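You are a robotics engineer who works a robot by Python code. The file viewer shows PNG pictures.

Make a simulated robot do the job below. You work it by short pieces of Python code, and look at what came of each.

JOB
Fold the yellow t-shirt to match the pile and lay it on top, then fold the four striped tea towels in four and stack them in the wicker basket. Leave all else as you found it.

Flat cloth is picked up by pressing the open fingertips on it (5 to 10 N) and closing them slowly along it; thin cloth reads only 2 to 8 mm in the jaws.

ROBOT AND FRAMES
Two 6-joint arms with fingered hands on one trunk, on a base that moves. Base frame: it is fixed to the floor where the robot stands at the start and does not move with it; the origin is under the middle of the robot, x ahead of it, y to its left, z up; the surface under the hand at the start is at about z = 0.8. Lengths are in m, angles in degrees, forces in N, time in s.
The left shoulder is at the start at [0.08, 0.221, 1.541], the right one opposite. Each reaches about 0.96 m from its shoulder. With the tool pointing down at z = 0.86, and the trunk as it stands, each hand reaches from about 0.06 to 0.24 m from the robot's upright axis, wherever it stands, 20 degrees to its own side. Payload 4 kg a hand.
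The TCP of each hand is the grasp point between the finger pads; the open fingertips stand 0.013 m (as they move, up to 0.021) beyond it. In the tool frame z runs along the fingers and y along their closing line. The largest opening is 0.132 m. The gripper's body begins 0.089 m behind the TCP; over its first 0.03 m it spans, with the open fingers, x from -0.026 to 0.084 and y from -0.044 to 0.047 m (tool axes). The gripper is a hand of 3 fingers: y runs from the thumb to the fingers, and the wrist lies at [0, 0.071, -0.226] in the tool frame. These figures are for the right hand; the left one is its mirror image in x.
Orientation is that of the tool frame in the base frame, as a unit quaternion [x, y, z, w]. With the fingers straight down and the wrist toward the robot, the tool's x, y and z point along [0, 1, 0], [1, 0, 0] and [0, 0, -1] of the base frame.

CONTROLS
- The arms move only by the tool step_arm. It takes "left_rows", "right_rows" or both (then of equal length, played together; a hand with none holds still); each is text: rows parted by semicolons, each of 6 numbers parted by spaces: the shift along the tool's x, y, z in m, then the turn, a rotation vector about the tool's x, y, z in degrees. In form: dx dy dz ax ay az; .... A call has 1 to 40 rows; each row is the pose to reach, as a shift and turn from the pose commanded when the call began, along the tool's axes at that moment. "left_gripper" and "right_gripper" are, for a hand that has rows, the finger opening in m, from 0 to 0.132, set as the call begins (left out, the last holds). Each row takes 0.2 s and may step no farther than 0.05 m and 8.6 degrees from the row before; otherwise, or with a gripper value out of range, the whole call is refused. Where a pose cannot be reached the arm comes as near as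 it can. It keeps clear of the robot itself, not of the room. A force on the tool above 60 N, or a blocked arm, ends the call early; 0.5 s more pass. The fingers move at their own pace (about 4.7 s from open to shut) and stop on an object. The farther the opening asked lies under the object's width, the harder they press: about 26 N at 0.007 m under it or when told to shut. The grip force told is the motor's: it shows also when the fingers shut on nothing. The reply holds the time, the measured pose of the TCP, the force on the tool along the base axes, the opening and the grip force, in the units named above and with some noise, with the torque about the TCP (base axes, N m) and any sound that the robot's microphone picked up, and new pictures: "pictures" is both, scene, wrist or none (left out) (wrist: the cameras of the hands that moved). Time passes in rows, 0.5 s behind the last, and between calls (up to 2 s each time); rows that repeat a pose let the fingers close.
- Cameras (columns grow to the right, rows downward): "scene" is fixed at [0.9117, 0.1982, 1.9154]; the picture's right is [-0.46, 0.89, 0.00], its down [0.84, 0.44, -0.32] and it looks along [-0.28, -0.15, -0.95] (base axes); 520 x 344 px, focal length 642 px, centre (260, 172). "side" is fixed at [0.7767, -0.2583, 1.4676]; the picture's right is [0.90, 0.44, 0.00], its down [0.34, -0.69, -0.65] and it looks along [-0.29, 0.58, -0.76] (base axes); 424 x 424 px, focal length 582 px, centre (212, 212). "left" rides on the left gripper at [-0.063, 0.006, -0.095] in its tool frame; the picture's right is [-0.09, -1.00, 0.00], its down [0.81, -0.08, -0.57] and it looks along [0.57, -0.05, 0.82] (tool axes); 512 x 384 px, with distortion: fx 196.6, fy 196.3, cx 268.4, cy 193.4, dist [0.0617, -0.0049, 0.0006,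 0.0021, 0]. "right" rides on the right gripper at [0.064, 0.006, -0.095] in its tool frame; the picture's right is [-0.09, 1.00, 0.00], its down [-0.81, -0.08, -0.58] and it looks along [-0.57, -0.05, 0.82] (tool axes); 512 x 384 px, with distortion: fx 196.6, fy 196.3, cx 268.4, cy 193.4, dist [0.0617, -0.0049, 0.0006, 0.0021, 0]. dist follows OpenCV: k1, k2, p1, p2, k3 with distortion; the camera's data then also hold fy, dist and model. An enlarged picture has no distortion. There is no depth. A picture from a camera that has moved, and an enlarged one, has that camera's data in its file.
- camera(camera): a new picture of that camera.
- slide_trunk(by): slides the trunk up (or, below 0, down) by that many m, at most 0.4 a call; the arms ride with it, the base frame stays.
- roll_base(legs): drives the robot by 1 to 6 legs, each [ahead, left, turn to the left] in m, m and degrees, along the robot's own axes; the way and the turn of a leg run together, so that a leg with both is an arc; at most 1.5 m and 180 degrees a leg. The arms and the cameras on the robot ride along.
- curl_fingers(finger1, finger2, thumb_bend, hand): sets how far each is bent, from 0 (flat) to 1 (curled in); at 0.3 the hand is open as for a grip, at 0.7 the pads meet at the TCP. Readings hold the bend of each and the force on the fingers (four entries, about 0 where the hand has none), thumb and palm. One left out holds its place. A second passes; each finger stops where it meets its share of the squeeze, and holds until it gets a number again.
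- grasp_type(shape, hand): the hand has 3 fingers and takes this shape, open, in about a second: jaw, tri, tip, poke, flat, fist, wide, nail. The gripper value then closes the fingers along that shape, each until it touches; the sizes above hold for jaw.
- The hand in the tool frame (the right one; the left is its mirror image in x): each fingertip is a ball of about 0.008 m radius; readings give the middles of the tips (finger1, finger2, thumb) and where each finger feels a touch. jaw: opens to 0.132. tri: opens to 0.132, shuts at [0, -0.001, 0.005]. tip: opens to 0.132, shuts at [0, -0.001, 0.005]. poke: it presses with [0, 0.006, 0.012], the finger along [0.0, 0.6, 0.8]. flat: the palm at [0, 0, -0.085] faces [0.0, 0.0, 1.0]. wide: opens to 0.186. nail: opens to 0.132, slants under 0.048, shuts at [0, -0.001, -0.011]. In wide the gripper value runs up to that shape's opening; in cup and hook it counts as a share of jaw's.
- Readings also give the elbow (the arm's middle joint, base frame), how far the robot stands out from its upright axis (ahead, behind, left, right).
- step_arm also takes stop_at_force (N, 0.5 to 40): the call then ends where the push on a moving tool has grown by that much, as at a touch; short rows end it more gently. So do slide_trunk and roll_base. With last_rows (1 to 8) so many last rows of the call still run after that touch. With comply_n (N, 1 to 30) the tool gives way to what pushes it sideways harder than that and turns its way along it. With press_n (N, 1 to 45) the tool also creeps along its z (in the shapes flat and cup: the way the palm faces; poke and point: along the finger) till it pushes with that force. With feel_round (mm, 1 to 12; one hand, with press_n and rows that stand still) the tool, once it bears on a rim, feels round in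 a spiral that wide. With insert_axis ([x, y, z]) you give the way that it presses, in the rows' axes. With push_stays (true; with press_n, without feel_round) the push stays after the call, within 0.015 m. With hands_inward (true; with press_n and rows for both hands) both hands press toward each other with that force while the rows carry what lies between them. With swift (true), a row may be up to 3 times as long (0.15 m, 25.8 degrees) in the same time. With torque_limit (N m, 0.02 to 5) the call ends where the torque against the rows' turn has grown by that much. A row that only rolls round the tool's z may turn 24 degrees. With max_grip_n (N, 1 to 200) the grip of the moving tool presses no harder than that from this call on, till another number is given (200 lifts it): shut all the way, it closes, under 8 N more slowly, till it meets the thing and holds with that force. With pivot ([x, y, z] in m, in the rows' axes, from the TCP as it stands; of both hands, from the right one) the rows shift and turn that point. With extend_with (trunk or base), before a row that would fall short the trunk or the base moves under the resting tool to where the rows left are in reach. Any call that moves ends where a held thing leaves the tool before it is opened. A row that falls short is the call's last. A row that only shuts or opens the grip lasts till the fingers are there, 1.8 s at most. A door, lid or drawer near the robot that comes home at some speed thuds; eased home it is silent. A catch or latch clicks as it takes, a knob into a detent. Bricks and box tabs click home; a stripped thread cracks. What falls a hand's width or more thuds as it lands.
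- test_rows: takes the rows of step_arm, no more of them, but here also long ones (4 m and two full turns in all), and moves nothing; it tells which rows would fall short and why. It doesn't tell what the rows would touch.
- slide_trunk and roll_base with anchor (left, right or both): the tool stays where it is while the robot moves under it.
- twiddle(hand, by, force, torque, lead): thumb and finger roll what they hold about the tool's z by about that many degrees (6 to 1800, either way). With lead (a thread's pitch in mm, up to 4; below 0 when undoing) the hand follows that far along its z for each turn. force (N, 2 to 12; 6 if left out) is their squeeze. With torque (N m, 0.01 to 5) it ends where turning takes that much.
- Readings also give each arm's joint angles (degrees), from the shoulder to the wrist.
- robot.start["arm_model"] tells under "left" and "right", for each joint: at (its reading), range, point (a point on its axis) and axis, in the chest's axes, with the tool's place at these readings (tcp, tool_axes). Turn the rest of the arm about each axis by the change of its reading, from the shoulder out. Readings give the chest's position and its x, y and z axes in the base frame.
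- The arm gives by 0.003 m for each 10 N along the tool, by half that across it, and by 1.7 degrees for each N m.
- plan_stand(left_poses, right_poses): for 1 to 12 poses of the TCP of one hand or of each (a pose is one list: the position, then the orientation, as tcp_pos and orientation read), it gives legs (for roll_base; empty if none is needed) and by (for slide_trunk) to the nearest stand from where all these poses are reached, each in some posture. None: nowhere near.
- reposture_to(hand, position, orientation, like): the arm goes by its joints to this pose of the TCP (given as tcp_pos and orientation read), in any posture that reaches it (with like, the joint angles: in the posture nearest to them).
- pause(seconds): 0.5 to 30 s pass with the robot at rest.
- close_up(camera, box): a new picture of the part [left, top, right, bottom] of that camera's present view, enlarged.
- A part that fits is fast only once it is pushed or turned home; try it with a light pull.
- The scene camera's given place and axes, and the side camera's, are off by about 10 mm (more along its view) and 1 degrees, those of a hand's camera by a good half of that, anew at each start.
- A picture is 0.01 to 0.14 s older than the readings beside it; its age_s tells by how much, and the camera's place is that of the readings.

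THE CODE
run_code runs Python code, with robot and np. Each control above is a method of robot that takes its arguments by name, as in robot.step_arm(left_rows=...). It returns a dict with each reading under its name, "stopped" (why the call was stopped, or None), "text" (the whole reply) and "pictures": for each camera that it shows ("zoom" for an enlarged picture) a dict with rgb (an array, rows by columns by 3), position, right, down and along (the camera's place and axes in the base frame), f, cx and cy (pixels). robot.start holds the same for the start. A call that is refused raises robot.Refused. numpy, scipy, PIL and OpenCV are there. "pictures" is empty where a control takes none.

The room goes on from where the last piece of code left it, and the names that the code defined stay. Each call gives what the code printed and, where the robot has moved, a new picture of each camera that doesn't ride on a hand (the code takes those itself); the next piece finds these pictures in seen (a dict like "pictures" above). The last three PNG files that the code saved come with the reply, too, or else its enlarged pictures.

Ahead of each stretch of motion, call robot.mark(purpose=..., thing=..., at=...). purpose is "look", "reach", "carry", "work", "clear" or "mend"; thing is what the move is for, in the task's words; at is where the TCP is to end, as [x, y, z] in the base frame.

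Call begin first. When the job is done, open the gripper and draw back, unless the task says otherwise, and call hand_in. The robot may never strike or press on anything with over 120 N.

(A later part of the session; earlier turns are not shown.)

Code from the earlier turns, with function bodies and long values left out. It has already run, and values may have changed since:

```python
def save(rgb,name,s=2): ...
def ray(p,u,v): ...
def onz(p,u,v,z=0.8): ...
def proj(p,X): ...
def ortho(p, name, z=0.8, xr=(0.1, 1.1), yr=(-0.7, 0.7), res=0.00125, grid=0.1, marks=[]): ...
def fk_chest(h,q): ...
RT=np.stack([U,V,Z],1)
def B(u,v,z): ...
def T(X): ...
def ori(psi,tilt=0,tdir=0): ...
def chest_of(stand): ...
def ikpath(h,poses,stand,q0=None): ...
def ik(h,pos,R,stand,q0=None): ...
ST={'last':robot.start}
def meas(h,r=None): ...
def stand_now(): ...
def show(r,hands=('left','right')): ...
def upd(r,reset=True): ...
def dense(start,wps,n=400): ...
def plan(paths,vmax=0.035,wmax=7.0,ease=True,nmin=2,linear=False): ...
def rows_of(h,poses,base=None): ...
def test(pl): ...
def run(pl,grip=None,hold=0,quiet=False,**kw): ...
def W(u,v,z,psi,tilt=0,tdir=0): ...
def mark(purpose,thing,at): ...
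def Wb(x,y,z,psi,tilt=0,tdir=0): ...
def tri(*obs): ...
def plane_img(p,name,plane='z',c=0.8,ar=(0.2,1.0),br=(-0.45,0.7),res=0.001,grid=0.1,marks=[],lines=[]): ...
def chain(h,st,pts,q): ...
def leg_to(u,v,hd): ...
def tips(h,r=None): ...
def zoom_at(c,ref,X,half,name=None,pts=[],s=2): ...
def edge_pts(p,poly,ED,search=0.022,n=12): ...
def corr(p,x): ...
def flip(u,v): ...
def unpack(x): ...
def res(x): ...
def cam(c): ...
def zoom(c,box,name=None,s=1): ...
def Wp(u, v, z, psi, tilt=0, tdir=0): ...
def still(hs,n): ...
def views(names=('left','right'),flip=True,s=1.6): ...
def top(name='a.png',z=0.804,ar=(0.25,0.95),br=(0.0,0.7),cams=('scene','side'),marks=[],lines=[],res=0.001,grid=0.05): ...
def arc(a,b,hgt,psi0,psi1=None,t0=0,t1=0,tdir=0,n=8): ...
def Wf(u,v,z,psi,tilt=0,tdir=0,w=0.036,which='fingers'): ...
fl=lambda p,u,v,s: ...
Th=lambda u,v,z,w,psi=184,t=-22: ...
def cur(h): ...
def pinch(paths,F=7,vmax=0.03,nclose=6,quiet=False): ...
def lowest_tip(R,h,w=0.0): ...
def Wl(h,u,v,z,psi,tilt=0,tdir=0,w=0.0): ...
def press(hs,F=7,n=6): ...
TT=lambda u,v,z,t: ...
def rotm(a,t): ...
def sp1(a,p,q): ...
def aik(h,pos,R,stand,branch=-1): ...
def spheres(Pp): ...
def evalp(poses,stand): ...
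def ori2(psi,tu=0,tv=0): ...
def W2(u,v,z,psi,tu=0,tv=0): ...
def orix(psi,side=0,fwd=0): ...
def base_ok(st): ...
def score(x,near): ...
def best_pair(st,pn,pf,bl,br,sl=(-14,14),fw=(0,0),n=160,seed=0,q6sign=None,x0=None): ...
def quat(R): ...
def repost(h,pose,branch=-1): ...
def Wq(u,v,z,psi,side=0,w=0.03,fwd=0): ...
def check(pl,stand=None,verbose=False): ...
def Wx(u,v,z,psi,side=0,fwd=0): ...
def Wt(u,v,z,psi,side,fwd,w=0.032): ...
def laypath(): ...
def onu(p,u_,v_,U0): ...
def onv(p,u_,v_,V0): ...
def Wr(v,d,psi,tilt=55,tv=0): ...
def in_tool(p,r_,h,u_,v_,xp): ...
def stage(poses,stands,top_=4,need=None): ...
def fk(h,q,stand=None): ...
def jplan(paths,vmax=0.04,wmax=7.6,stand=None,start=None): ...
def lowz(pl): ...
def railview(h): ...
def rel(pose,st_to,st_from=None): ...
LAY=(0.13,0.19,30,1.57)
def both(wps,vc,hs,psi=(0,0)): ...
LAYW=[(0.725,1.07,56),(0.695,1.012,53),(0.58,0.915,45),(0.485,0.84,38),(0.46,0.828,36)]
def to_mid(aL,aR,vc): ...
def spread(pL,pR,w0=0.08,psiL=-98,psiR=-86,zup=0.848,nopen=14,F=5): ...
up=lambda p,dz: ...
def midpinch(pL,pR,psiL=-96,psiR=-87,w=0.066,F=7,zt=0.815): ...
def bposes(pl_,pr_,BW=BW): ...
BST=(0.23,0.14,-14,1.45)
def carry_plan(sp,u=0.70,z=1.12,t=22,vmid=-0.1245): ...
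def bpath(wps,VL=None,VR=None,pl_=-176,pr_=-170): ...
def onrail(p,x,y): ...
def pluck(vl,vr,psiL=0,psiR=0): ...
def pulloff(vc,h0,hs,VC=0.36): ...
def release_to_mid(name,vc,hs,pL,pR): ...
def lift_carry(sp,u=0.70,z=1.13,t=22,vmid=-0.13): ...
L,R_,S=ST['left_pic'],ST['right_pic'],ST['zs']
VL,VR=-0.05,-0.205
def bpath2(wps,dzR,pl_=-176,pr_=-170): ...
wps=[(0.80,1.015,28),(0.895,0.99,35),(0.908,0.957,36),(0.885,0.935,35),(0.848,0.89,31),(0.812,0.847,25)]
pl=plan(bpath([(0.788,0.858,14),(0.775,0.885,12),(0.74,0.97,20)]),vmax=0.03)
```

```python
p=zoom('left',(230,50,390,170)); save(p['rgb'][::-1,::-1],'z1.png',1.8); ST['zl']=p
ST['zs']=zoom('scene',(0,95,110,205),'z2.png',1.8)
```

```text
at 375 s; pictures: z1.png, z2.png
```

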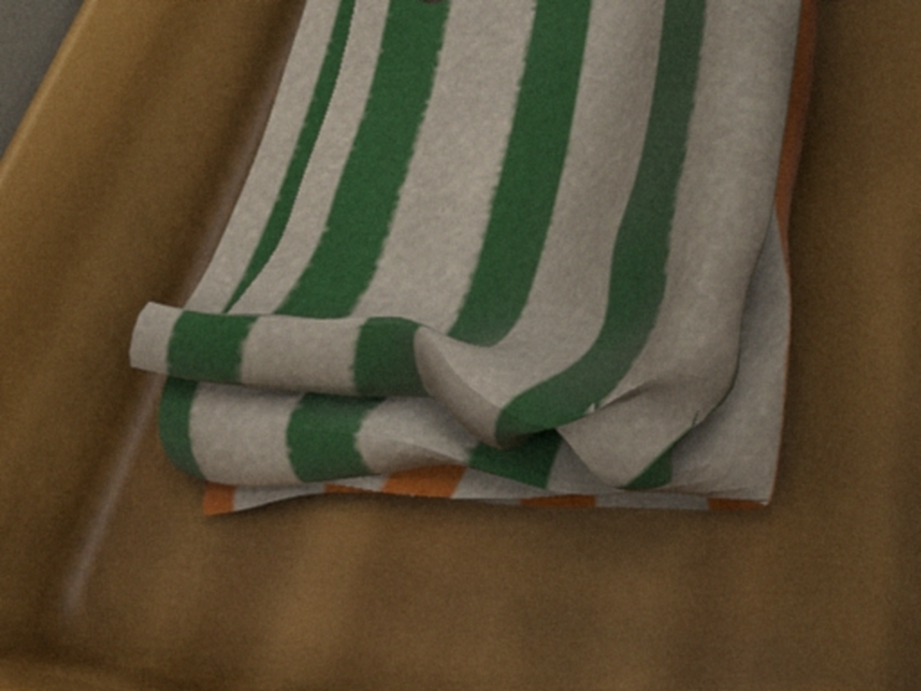

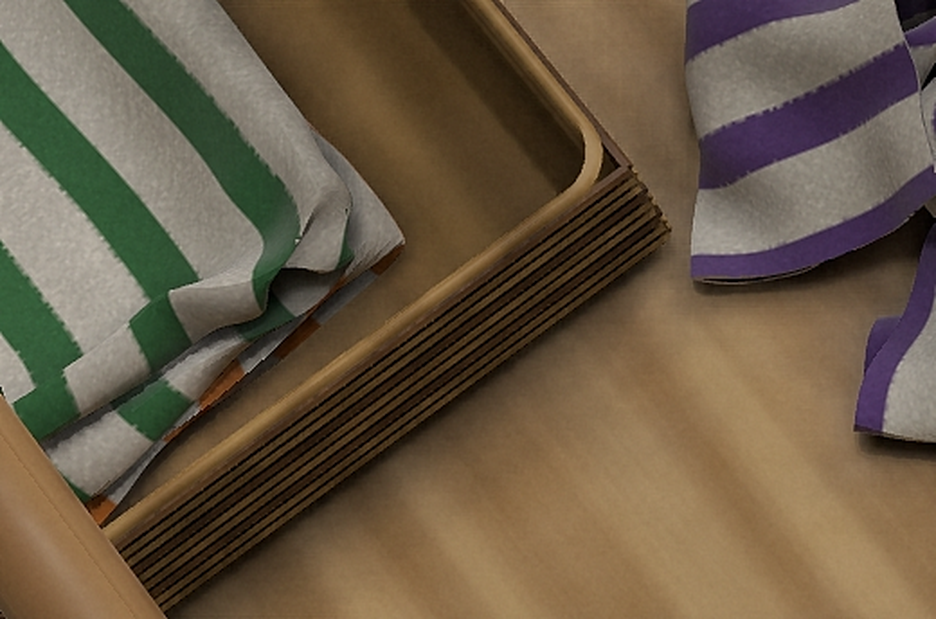

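```python
Lz,S=ST['zl'],ST['zs']
for nm,a,b in (('flare kink',(418,328),(170,291)),('flare green/white',(358,320),(131,320)),('low kink',(500,443),(263,308)),('corner',(625,487),(338,268)),('orange corner',(770,503),(404,244)),('lower tube',(292,400),(118,408)),('orange low',(465,467),(243,370))):
    print(nm,tri(fl(Lz,*a,1.8),(S,b[0]/1.8,b[1]/1.8)))
```

```text
flare kink (array([ 0.844, -0.039,  0.847]), [0.0011, 0.0011])
flare green/white (array([ 0.859, -0.039,  0.846]), [0.0015, 0.0015])
low kink (array([ 0.825, -0.022,  0.836]), [0.0018, 0.0018])
corner (array([ 0.799, -0.018,  0.834]), [0.0012, 0.0012])
orange corner (array([ 0.778, -0.021,  0.814]), [0.0009, 0.0009])
lower tube (array([ 0.88 , -0.025,  0.831]), [0.0021, 0.0021])
orange low (array([ 0.843, -0.019,  0.815]), [0.0024, 0.0024])
at 375 s; pictures: none, as the robot has not moved
```

```python
def redposes(tvL,tvR,vl=0.588,vr=0.392):
    P=[(Wr(vl,0.075,0,65,tvL),Wr(vr,0.075,0,65,tvR)),(Wr(vl,0.0,0,65,tvL),Wr(vr,0.0,0,65,tvR))]
    P+=[(W(0.68,vl-0.02,1.39,0,84),W(0.68,vr-0.03,1.39,0,84)),(W(0.59,vl-0.06,1.35,0,86),W(0.59,vr-0.075,1.35,0,86))]
    return P
stands=[(su,sv,hd,1.57) for su in (-0.1,-0.06,-0.02,0.02) for sv in (0.19,0.23,0.27) for hd in (0,5,10,15,20,30)]
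for tv in (0,8):
    print(tv, np.round(RT.T@Wr(0.5,0,0,65,tv)[1][:,2],2)); stage(redposes(tv,0),stands,6)
```

```text
0 [ 0.91  0.   -0.42]
   (18, (-0.06, 0.27, 10, 1.57), 18, 0.012, 0.006)
   (15, (-0.02, 0.19, 15, 1.57), 15, 0.012, 0.006)
   (14, (-0.02, 0.23, 10, 1.57), 14, 0.012, 0.006)
   (12, (-0.02, 0.19, 10, 1.57), 12, 0.012, 0.006)
   (12, (-0.02, 0.23, 5, 1.57), 12, 0.012, 0.006)
   (12, (-0.02, 0.23, 15, 1.57), 12, 0.012, 0.006)
8 [ 0.9   0.14 -0.42]
   (15, (-0.06, 0.27, 10, 1.57), 18, -0.001, 0.026)
   (15, (-0.02, 0.19, 15, 1.57), 15, -0.001, 0.026)
   (15, (-0.02, 0.23, 10, 1.57), 15, -0.001, 0.026)
   (12, (-0.02, 0.19, 10, 1.57), 12, -0.001, 0.026)
   (12, (-0.02, 0.23, 5, 1.57), 12, -0.001, 0.026)
   (12, (-0.02, 0.23, 15, 1.57), 12, -0.001, 0.026)
at 375 s; pictures: none, as the robot has not moved
```

```python
RST=(-0.04,0.23,13,1.57); stage(redposes(7,7),[RST],1); print(base_ok(RST), leg_to(*RST[:3]))
mark('reach','red tea towel',Wr(0.588,0.0,0,65,7)[0])
r=upd(robot.slide_trunk(by=1.57-stand_now()[3]))
r=upd(robot.roll_base(legs=[leg_to(*RST[:3])])); show(r)
pl=jplan({'left':[Wr(0.578,0.075,0,65,7)],'right':[Wr(0.382,0.075,0,65,7)]}); check(pl); print(lowz(pl))
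```

```text
(17, (-0.04, 0.23, 13, 1.57), 17, 0.016, 0.026)
0.04141727293491826 [-0.2707649344408502, 0.0864233242686563, 27.599999999999998]
t=379.8 stopped=None stand=[-0.037  0.223 14.1    1.569]
 left uvz=[0.499 0.306 1.091] psi=-148 zax=[ 0.3   0.17 -0.94] F=[-0.1  0.8  1. ] w=0.0370 g=0.0 q=[ -44   12    0   96  -52  -76 -119] ff=[0.0, 0.1, 0.0, 0.0, 0.1, 0.0]
 right uvz=[0.574 0.17  1.091] psi=-141 zax=[ 0.3   0.16 -0.94] F=[ 0.5 -0.2 -1.8] w=0.0363 g=0.1 q=[  5   0   0 111  27 -57 146] ff=[0.0, 0.0, 0.0, 0.0, 0.0, 0.1]
rows 23 joint margin 15, arm gap 0.009, wall gap 0.044, largest joint step 6
{'left': (np.float64(1.091), np.float64(0.781)), 'right': (np.float64(1.091), np.float64(0.783))}
at 380 s; pictures: scene, side
```

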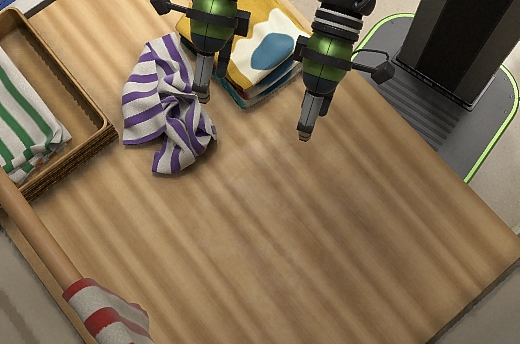

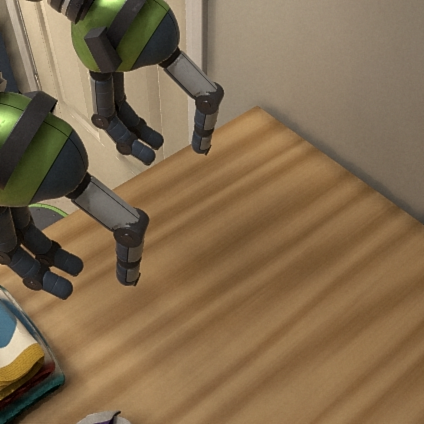

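```python
r=run(pl,grip={'left':0.046,'right':0.046})
railview('left'); railview('right')
```

```text
t=385.4 stopped=None stand=[-0.037  0.223 14.1    1.569]
 left uvz=[0.783 0.579 1.345] psi=-0 zax=[ 0.9   0.12 -0.42] F=[-1.4  2.  -0.4] w=0.0461 g=0.0 q=[ -6  51   0  70  -2 -96  -3] ff=[0.0, 0.1, 0.0, 0.0, 0.1, 0.0]
 right uvz=[0.783 0.382 1.345] psi=-0 zax=[ 0.9   0.12 -0.42] F=[ 1.7 -1.  -2.7] w=0.0456 g=0.1 q=[ -18   47    0   77   -8 -100   23] ff=[0.0, 0.1, 0.1, 0.0, 0.0, 0.1]
at 385 s; pictures: scene, side, left.png, right.png
```

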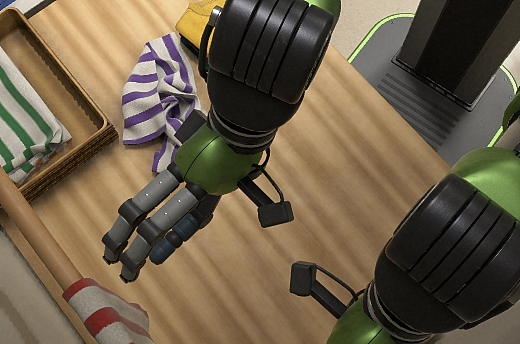

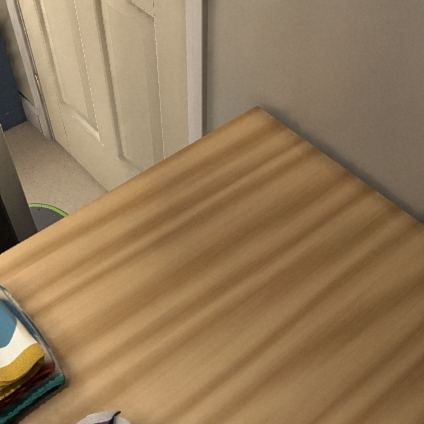

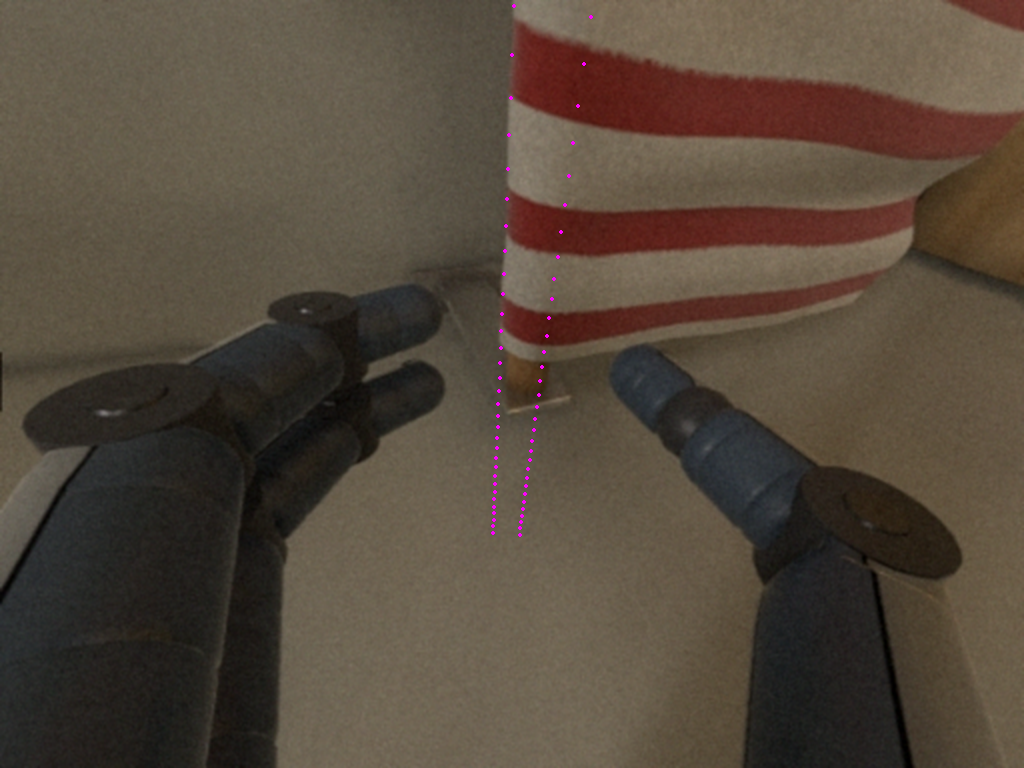

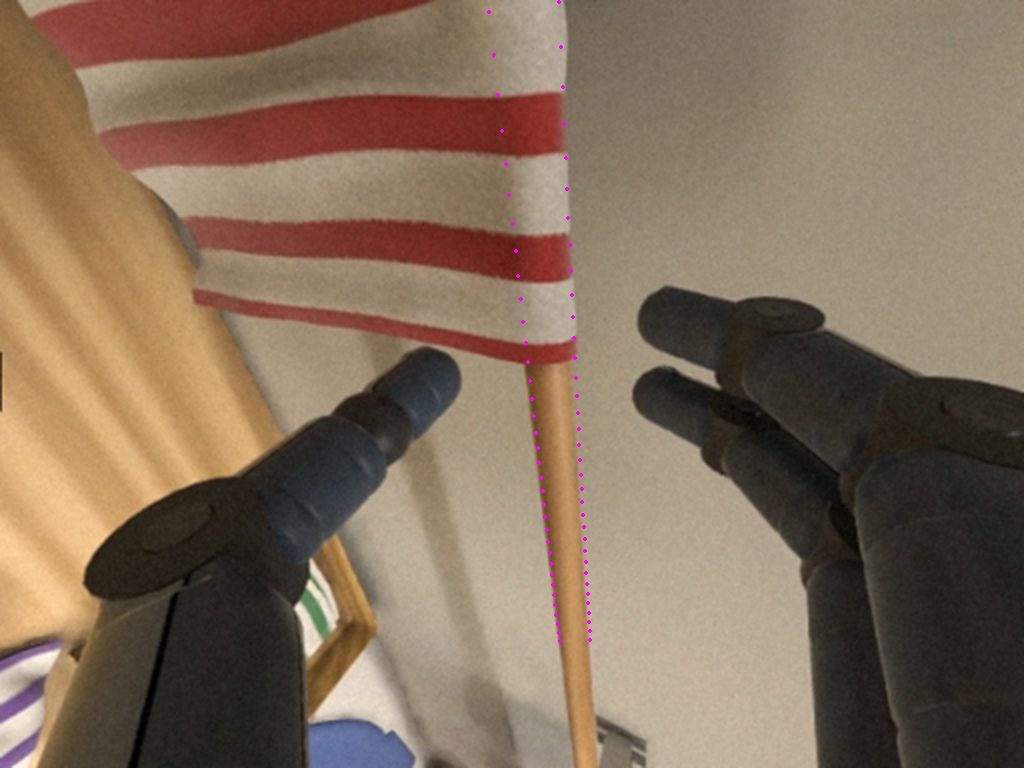

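```python
eL=onrail(ST['left_pic'],526/2,361/2); eR=onrail(ST['right_pic'],548/2,365/2); print(eL,eR)
vl,vr=min(0.596,eL[1]-0.032),eR[1]+0.031; print(vl,vr)
def Wr2(v,d,off=0.0022):
    p,R=Wr(v,d,0,65,7); return (p-R[:,1]*off,R)
pl=plan({'left':[Wr2(vl,0.0)],'right':[Wr2(vr,0.0)]},vmax=0.02); check(pl)
```

```text
[0.841 0.626 1.316] [0.842 0.355 1.317]
0.5942 0.3862
rows 6 joint margin 16, arm gap 0.017, wall gap 0.028, largest joint step 8
at 385 s; pictures: none, as the robot has not moved
```

```python
r=run(pl,quiet=True)
r=run(still(('left','right'),6),grip={'left':0.0,'right':0.0},max_grip_n=9)
r=run(plan({'left':[Wr2(vl,0.026)],'right':[Wr2(vr,0.026)]},nmin=14,ease=False),max_grip_n=12)
views()
```

```text
t=390.7 stopped=None stand=[-0.037  0.223 14.1    1.569]
 left uvz=[0.848 0.593 1.315] psi=1 zax=[ 0.9   0.13 -0.42] F=[0.1 2.1 2.7] w=0.0176 g=8.9 q=[ -6  63   0  40  -2 -78  -2] ff=[0.3, 0.0, 0.0, 0.1, 0.7, 0.0]
 right uvz=[0.848 0.385 1.315] psi=1 zax=[ 0.9   0.12 -0.42] F=[ 0.9 -1.   0.6] w=0.0190 g=8.5 q=[-15  55   0  56  -7 -87  22] ff=[0.0, 0.1, 0.0, 0.0, 0.0, 0.0]
t=394.1 stopped=None stand=[-0.037  0.223 14.1    1.569]
 left uvz=[0.824 0.594 1.323] psi=-0 zax=[ 0.9   0.12 -0.42] F=[-1.   2.2  1. ] w=0.0067 g=11.3 q=[ -5  57   0  54  -2 -86  -4] ff=[0.0, 0.0, 0.0, 0.0, 0.1, 0.1]
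 right uvz=[0.824 0.386 1.323] psi=0 zax=[ 0.9   0.12 -0.42] F=[ 1.  -1.1 -2.4] w=0.0032 g=11.6 q=[-16  52   0  64  -7 -92  23] ff=[0.1, 0.0, 0.0, 0.0, 0.0, 0.0]
at 395 s; pictures: scene, side, left.png, right.png
```

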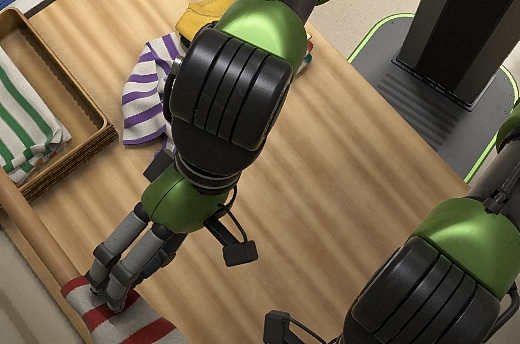

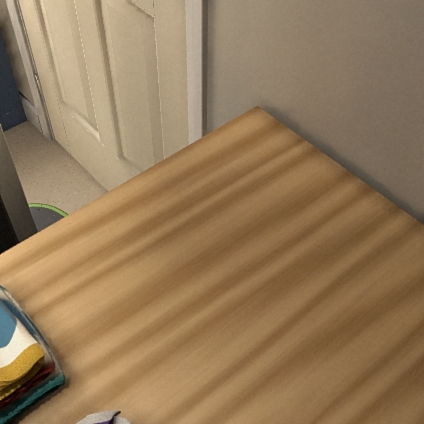

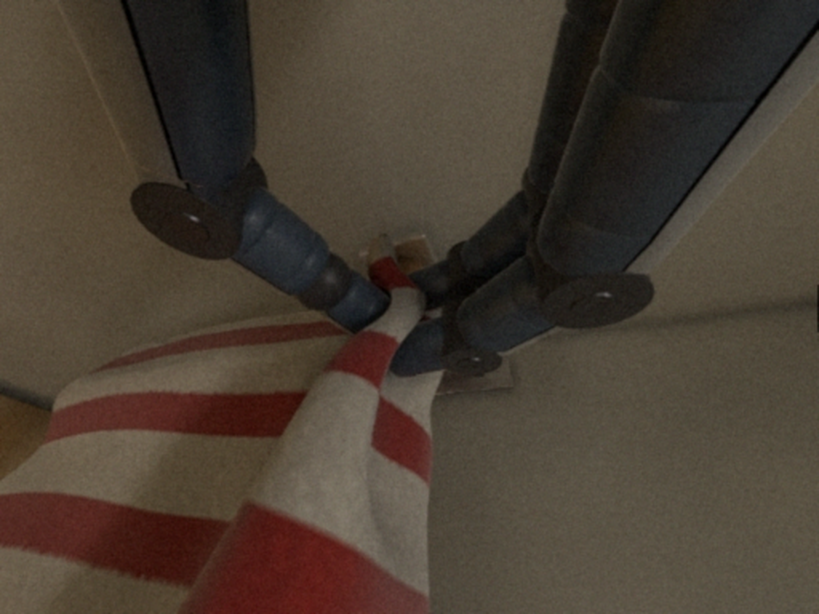

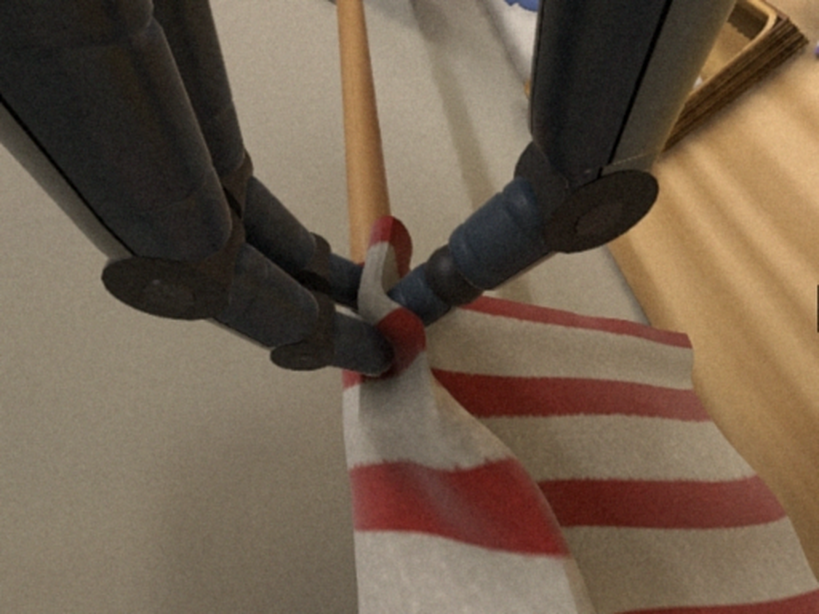

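```python
hs=0.107
wp=[(0.78,0.487,1.36,72,0.104,6),(0.685,0.47,1.39,83,0.105,4),(0.59,0.42,1.35,85,hs,0)]
def Wy(u,v,z,t,tv): return (B(u,v,z),Wr(v,0,0,t,tv)[1])
pa={'left':[Wy(u,vc+h,z,t,tv) for u,vc,z,t,h,tv in wp],'right':[Wy(u,vc-h,z,t,tv) for u,vc,z,t,h,tv in wp]}
pa['left'].append(rel(W(0.70,0.36+hs,1.15,0,62),LAY)); pa['right'].append(rel(W(0.70,0.36-hs,1.15,0,62),LAY))
pl=plan(pa,vmax=0.03); check(pl); print([np.round(T(pl[h][-1][0]),3) for h in pl])
```

```text
rows 21 joint margin 7, arm gap 0.026, wall gap 0.026, largest joint step 10
[array([0.587, 0.334, 1.149]), array([0.528, 0.128, 1.149])]
at 395 s; pictures: none, as the robot has not moved
```

```python
mark('carry','red tea towel',B(0.46,0.468,0.828))
r=run(pl,max_grip_n=200)
assert r['stopped'] is None
r=upd(robot.roll_base(legs=[leg_to(*LAY[:3])])); show(r)
zoom('side',(200,140,424,424),'z1.png',2)
zoom('scene',(130,150,330,344),'z2.png',1.6)
```

```text
t=400.6 stopped=None stand=[-0.037  0.223 14.1    1.569]
 left uvz=[0.587 0.334 1.148] psi=-16 zax=[ 0.85 -0.24 -0.47] F=[0.1 2.4 0. ] w=0.0048 g=26.0 q=[-25  13   0 101   2 -92  -5] ff=[0.1, 0.0, 0.0, 0.0, 0.1, 0.1]
 right uvz=[0.53  0.128 1.147] psi=-16 zax=[ 0.85 -0.24 -0.47] F=[ 1.2 -0.8 -2.4] w=0.0028 g=26.0 q=[ -13   -8    0  125  -15 -100   38] ff=[0.0, 0.0, 0.0, 0.1, 0.0, 0.0]
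t=403.0 stopped=None stand=[ 0.13   0.195 29.8    1.569]
 left uvz=[0.704 0.467 1.149] psi=-1 zax=[ 0.88 -0.   -0.47] F=[-1.   1.9  0. ] w=0.0048 g=25.7 q=[-25  13   0 101   2 -92  -5] ff=[0.1, 0.0, 0.1, 0.0, 0.1, 0.0]
 right uvz=[0.704 0.253 1.148] psi=-1 zax=[ 0.88 -0.   -0.47] F=[ 2.1  0.1 -2. ] w=0.0029 g=25.8 q=[ -13   -8    0  125  -15 -100   38] ff=[0.0, 0.1, 0.0, 0.0, 0.1, 0.1]
at 405 s; pictures: scene, side, z1.png, z2.png
```

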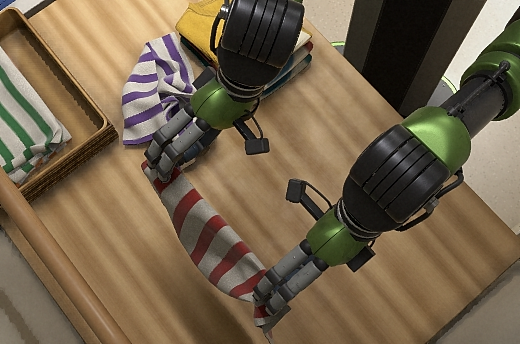

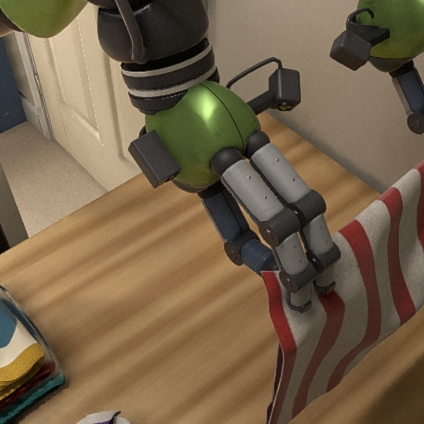

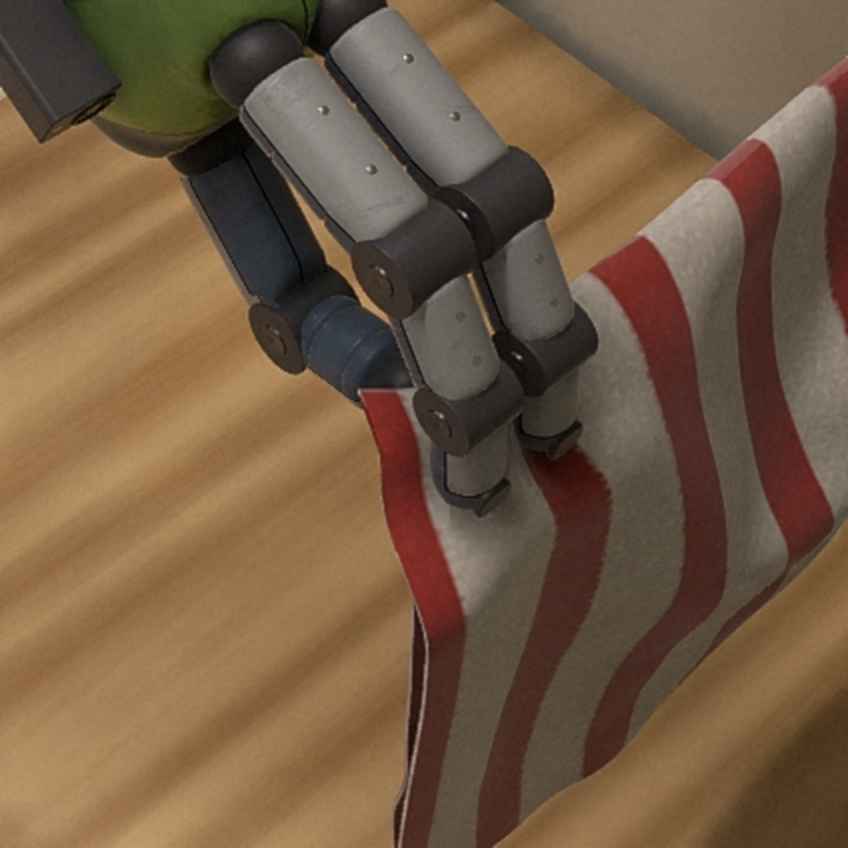

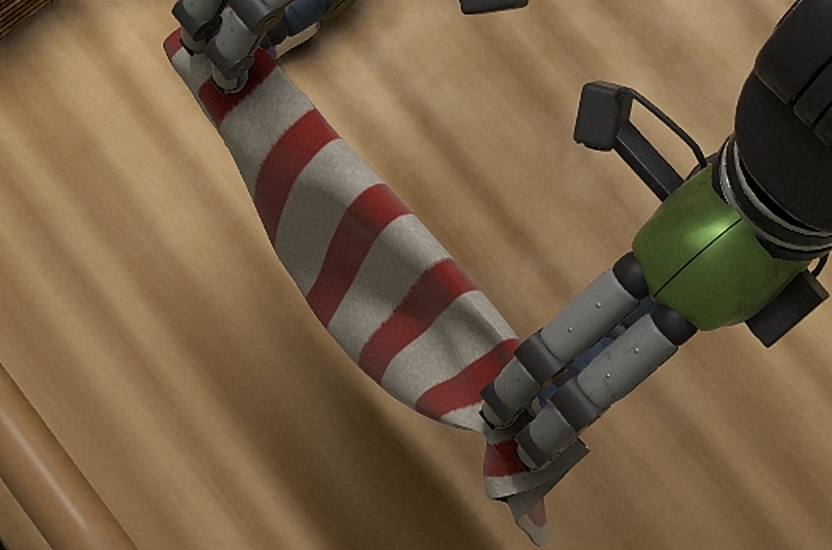

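```python
pl=plan(both(LAYW,0.36,0.11),vmax=0.03); check(pl)
r=run(pl)
top('a.png',z=0.806,ar=(0.36,0.76),br=(0.16,0.56),res=0.0008)
```

```text
rows 17 joint margin 16, arm gap 0.031, wall gap 0.124, largest joint step 6
t=409.8 stopped=None stand=[ 0.13   0.195 29.8    1.569]
 left uvz=[0.46  0.47  0.828] psi=0 zax=[ 0.59  0.   -0.81] F=[-0.5  0.4  0.1] w=0.0048 g=26.2 q=[-22  -8   0  81  -1 -76  -8] ff=[0.1, 0.1, 0.0, 0.0, 0.0, 0.0]
 right uvz=[0.461 0.25  0.827] psi=0 zax=[ 0.59  0.   -0.81] F=[ 1.4  0.1 -1.4] w=0.0032 g=25.9 q=[-40 -20   0  90   4 -72  68] ff=[0.0, 0.0, 0.0, 0.1, 0.0, 0.1]
at 410 s; pictures: scene, side, a.png
```

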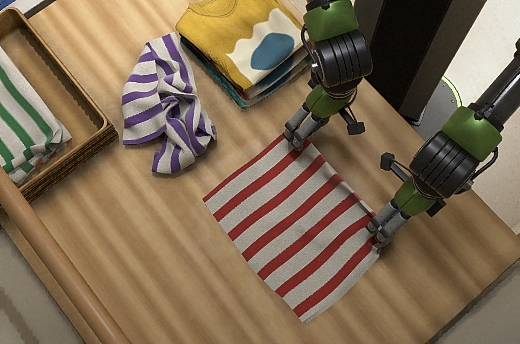

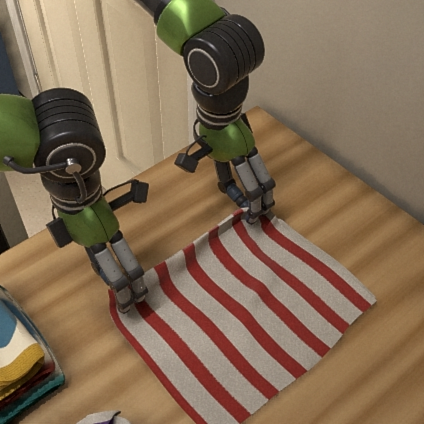

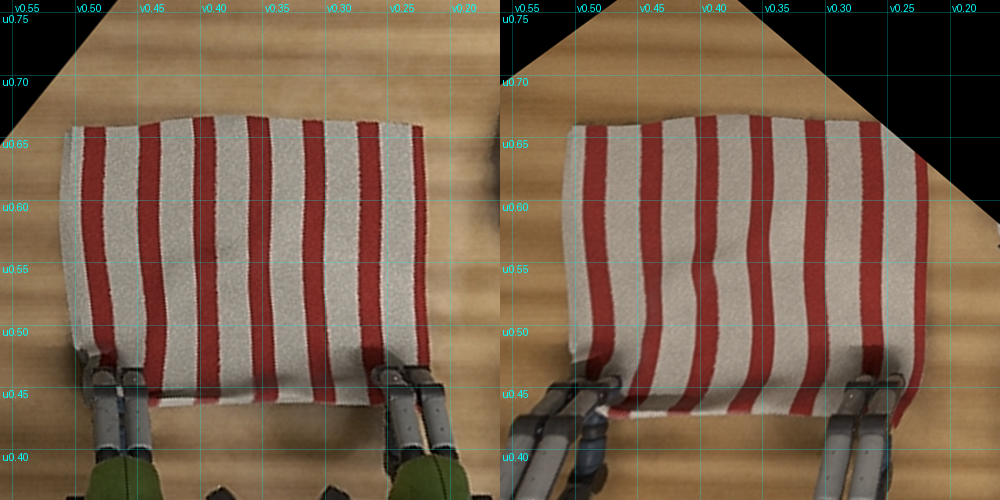

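```python
r=release_to_mid('red tea towel',0.36,0.11,(0.463,0.361),(0.62,0.364))
top('a.png',z=0.806,ar=(0.36,0.76),br=(0.16,0.56),res=0.0009,cams=('scene','left','right'))
views()
```

```text
rows 16 joint margin 21, arm gap 0.016, wall gap 0.125, largest joint step 7
t=415.8 stopped=None stand=[ 0.13   0.195 29.8    1.569]
 left uvz=[0.461 0.361 0.855] psi=-96 zax=[ 0.1  -0.05 -0.99] F=[ 0.2 -0.9  0.2] w=0.0662 g=0.0 q=[-50   0   0  77 -38 -84 -67] ff=[0.0, 0.0, 0.1, 0.0, 0.0, 0.0]
 right uvz=[0.62  0.363 0.854] psi=-87 zax=[-0.06 -0.03 -1.  ] F=[ 0.8 -0.1 -0.6] w=0.0662 g=0.1 q=[ -8   8   0  67  38 -60 111] ff=[0.1, 0.0, 0.0, 0.0, 0.1, 0.0]
at 416 s; pictures: scene, side, a.png, left.png, right.png
```

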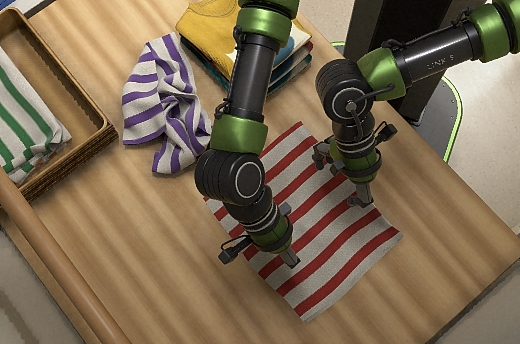

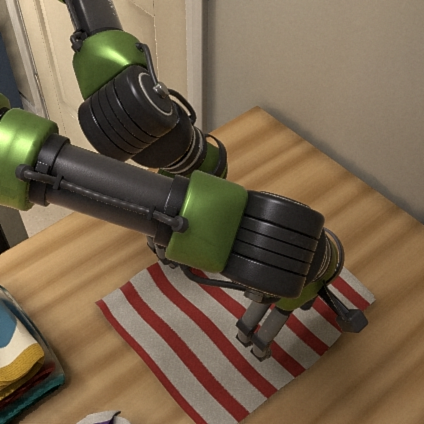

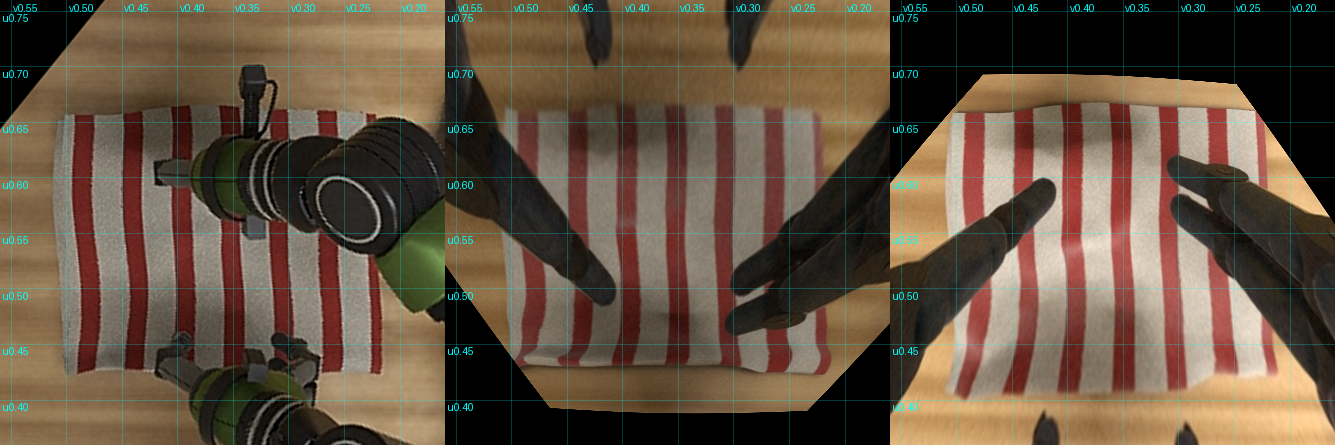

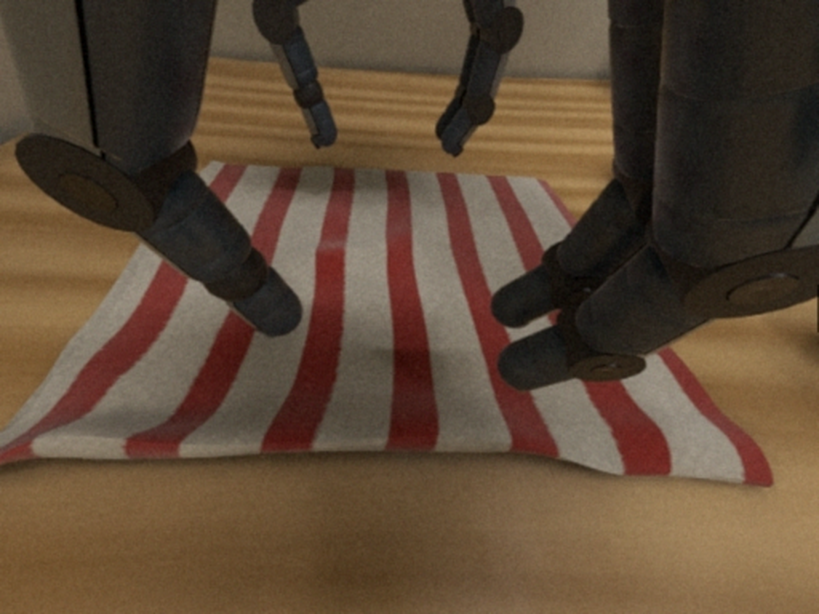

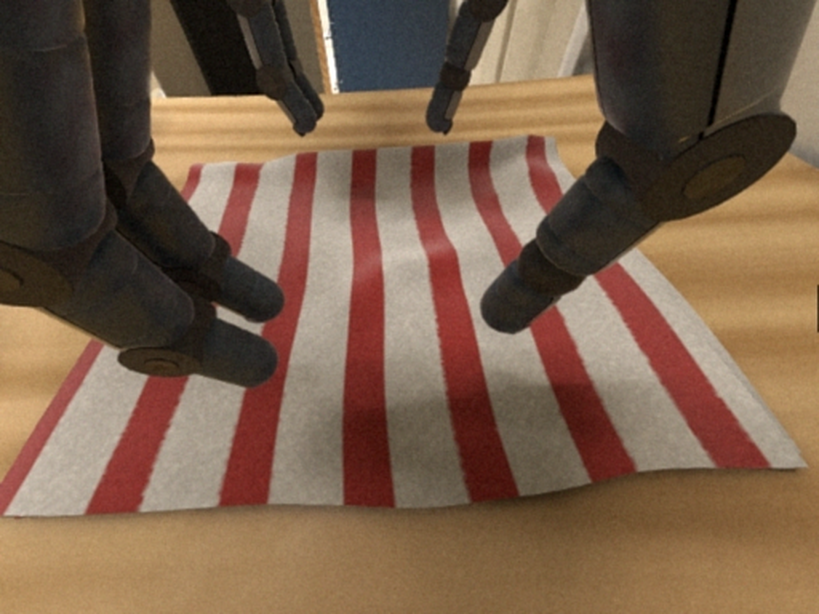

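```python
r=midpinch((0.464,0.36),(0.622,0.365))
top('a.png',z=0.806,ar=(0.36,0.76),br=(0.16,0.56),res=0.0009,cams=('scene','left','right'))
views()
```

```text
t=418.4 stopped=None stand=[ 0.13   0.195 29.8    1.569]
 left uvz=[0.465 0.36  0.816] psi=-96 zax=[ 0.1  -0.04 -0.99] F=[-2.  -0.1  5.6] w=0.0659 g=0.1 q=[-50   3   0  66 -40 -78 -62] ff=[0.0, 0.0, 0.1, 0.1, 0.0, 0.0]
 right uvz=[0.622 0.366 0.816] psi=-87 zax=[-0.05 -0.02 -1.  ] F=[-0.7 -1.1  7.6] w=0.0655 g=0.0 q=[ -8  12   0  55  42 -52 104] ff=[0.0, 0.0, 0.1, 0.0, 0.0, 0.2]
t=424.7 stopped=None stand=[ 0.13   0.195 29.8    1.569]
 left uvz=[0.466 0.359 0.815] psi=-96 zax=[ 0.1  -0.05 -0.99] F=[ 0.3 -0.9  7.9] w=0.0029 g=26.1 q=[-50   4   0  66 -39 -78 -62] ff=[0.0, 0.0, 0.0, 0.1, 0.1, 0.0]
 right uvz=[0.622 0.365 0.815] psi=-87 zax=[-0.05 -0.02 -1.  ] F=[-0.9 -0.9  6.2] w=0.0024 g=26.0 q=[ -8  12   0  55  42 -53 104] ff=[0.0, 0.0, 0.1, 0.0, 0.0, 0.0]
at 425 s; pictures: scene, side, a.png, left.png, right.png
```

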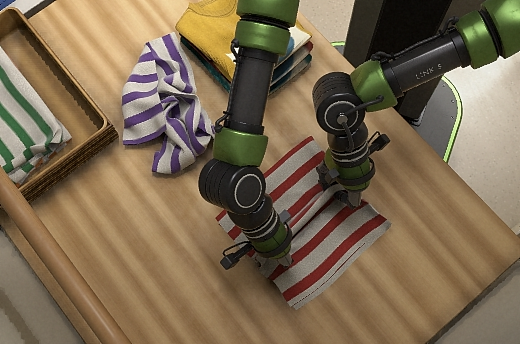

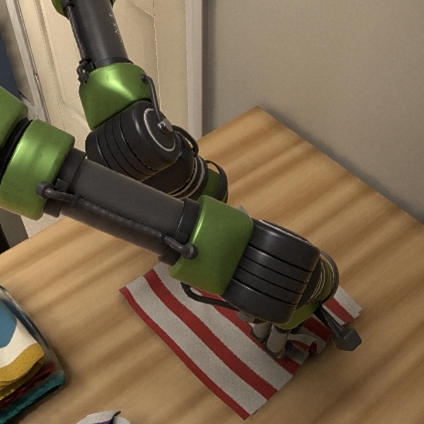

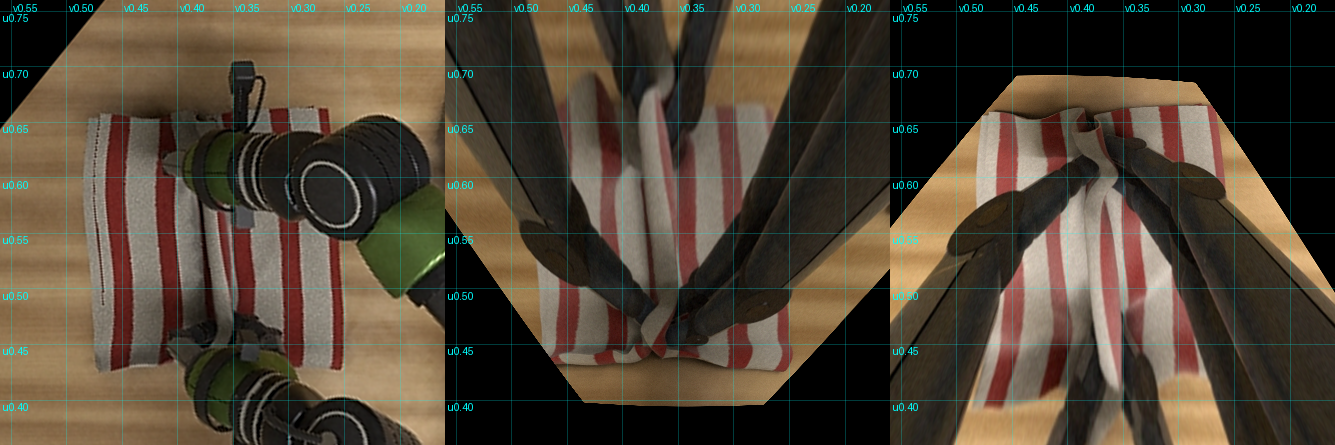

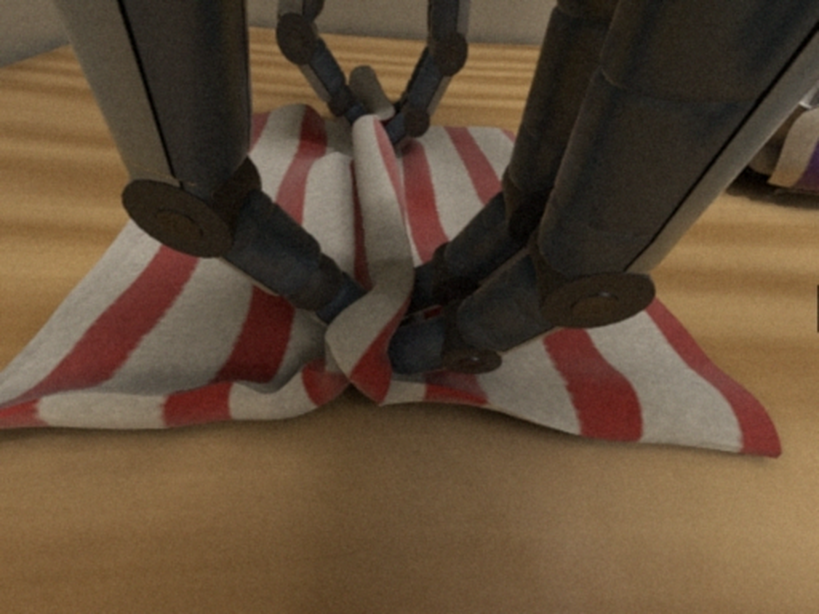

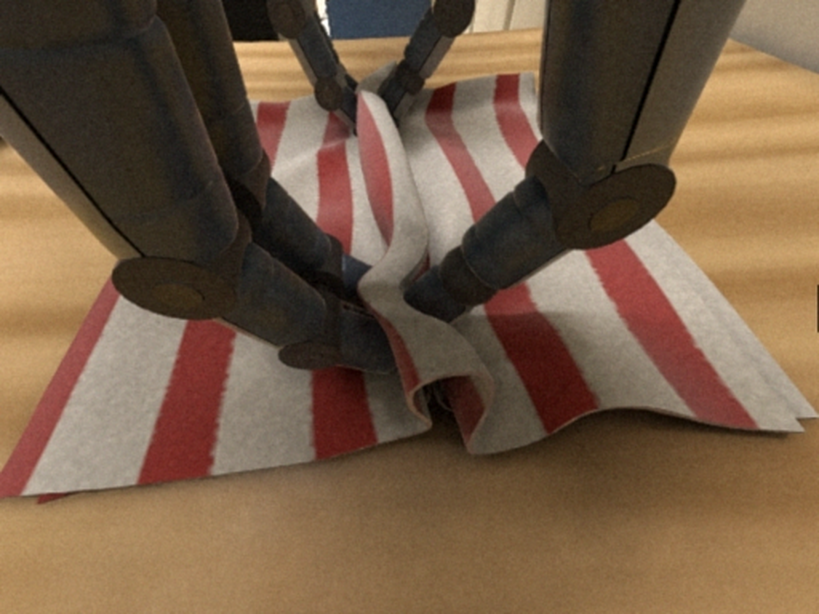

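```python
pl=lift_carry(0.155,z=1.145); check(pl)
mark('work','red tea towel',pl['left'][-1][0])
r=run(pl)
views()
```

```text
rows 17 joint margin 19, arm gap 0.008, wall gap 0.179, largest joint step 7
t=428.7 stopped=None stand=[ 0.13   0.195 29.8    1.569]
 left uvz=[0.603 0.381 1.144] psi=-131 zax=[ 0.26  0.26 -0.93] F=[ 0.2 -1.3  0.4] w=0.0025 g=25.9 q=[ -51   12    0  105  -56  -86 -121] ff=[0.0, 0.0, 0.1, 0.0, 0.0, 0.1]
 right uvz=[0.709 0.27  1.144] psi=-123 zax=[ 0.27  0.25 -0.93] F=[-1.1  0.7 -1.7] w=0.0028 g=25.9 q=[  9  -5   0 124  31 -66 144] ff=[0.0, 0.0, 0.1, 0.0, 0.1, 0.0]
at 429 s; pictures: scene, side, left.png, right.png
```

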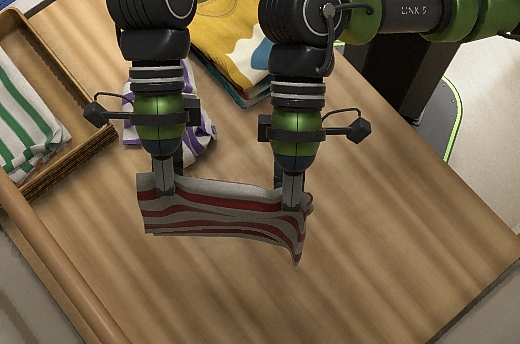

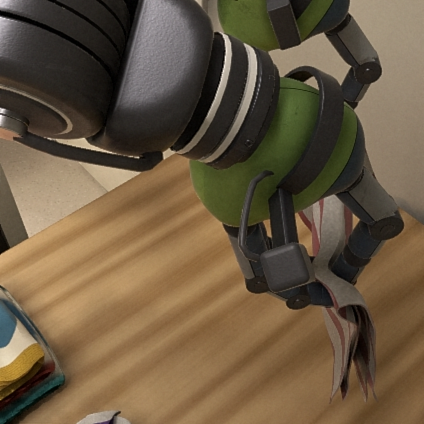

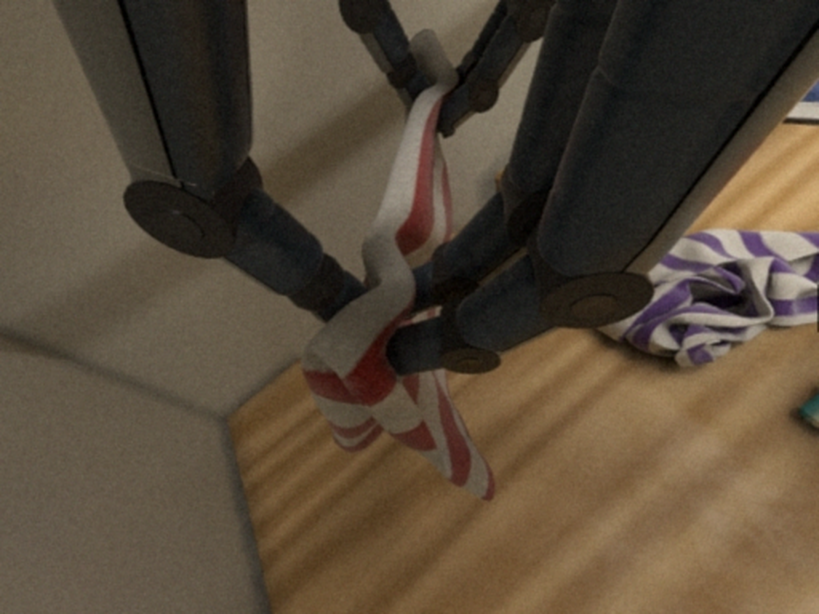

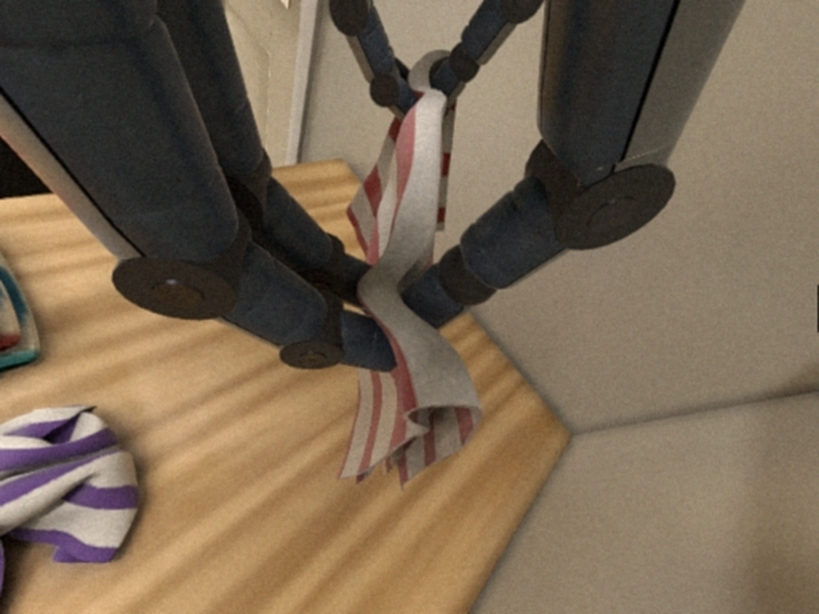

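```python
mark('carry','red tea towel',B(0.81,-0.05,0.862))
r=upd(robot.roll_base(legs=[leg_to(*BST[:3])]))
r=upd(robot.slide_trunk(by=BST[3]-stand_now()[3])); show(r)
views()
ST['zs']=zoom('scene',(0,0,160,200),'z1.png',1.6)
```

```text
t=433.9 stopped=None stand=[  0.231   0.139 -15.2     1.45 ]
 left uvz=[ 0.694 -0.062  1.025] psi=-175 zax=[ 0.37  0.   -0.93] F=[-1.  -1.3  0.3] w=0.0024 g=25.6 q=[ -51   12    0  105  -56  -86 -121] ff=[0.0, 0.1, 0.0, 0.0, 0.0, 0.0]
 right uvz=[ 0.692 -0.216  1.025] psi=-168 zax=[ 0.37 -0.   -0.93] F=[ 0.3  1.1 -1.1] w=0.0029 g=26.2 q=[  9  -5   0 125  31 -66 145] ff=[0.0, 0.0, 0.0, 0.0, 0.0, 0.0]
at 435 s; pictures: scene, side, left.png, right.png, z1.png
```

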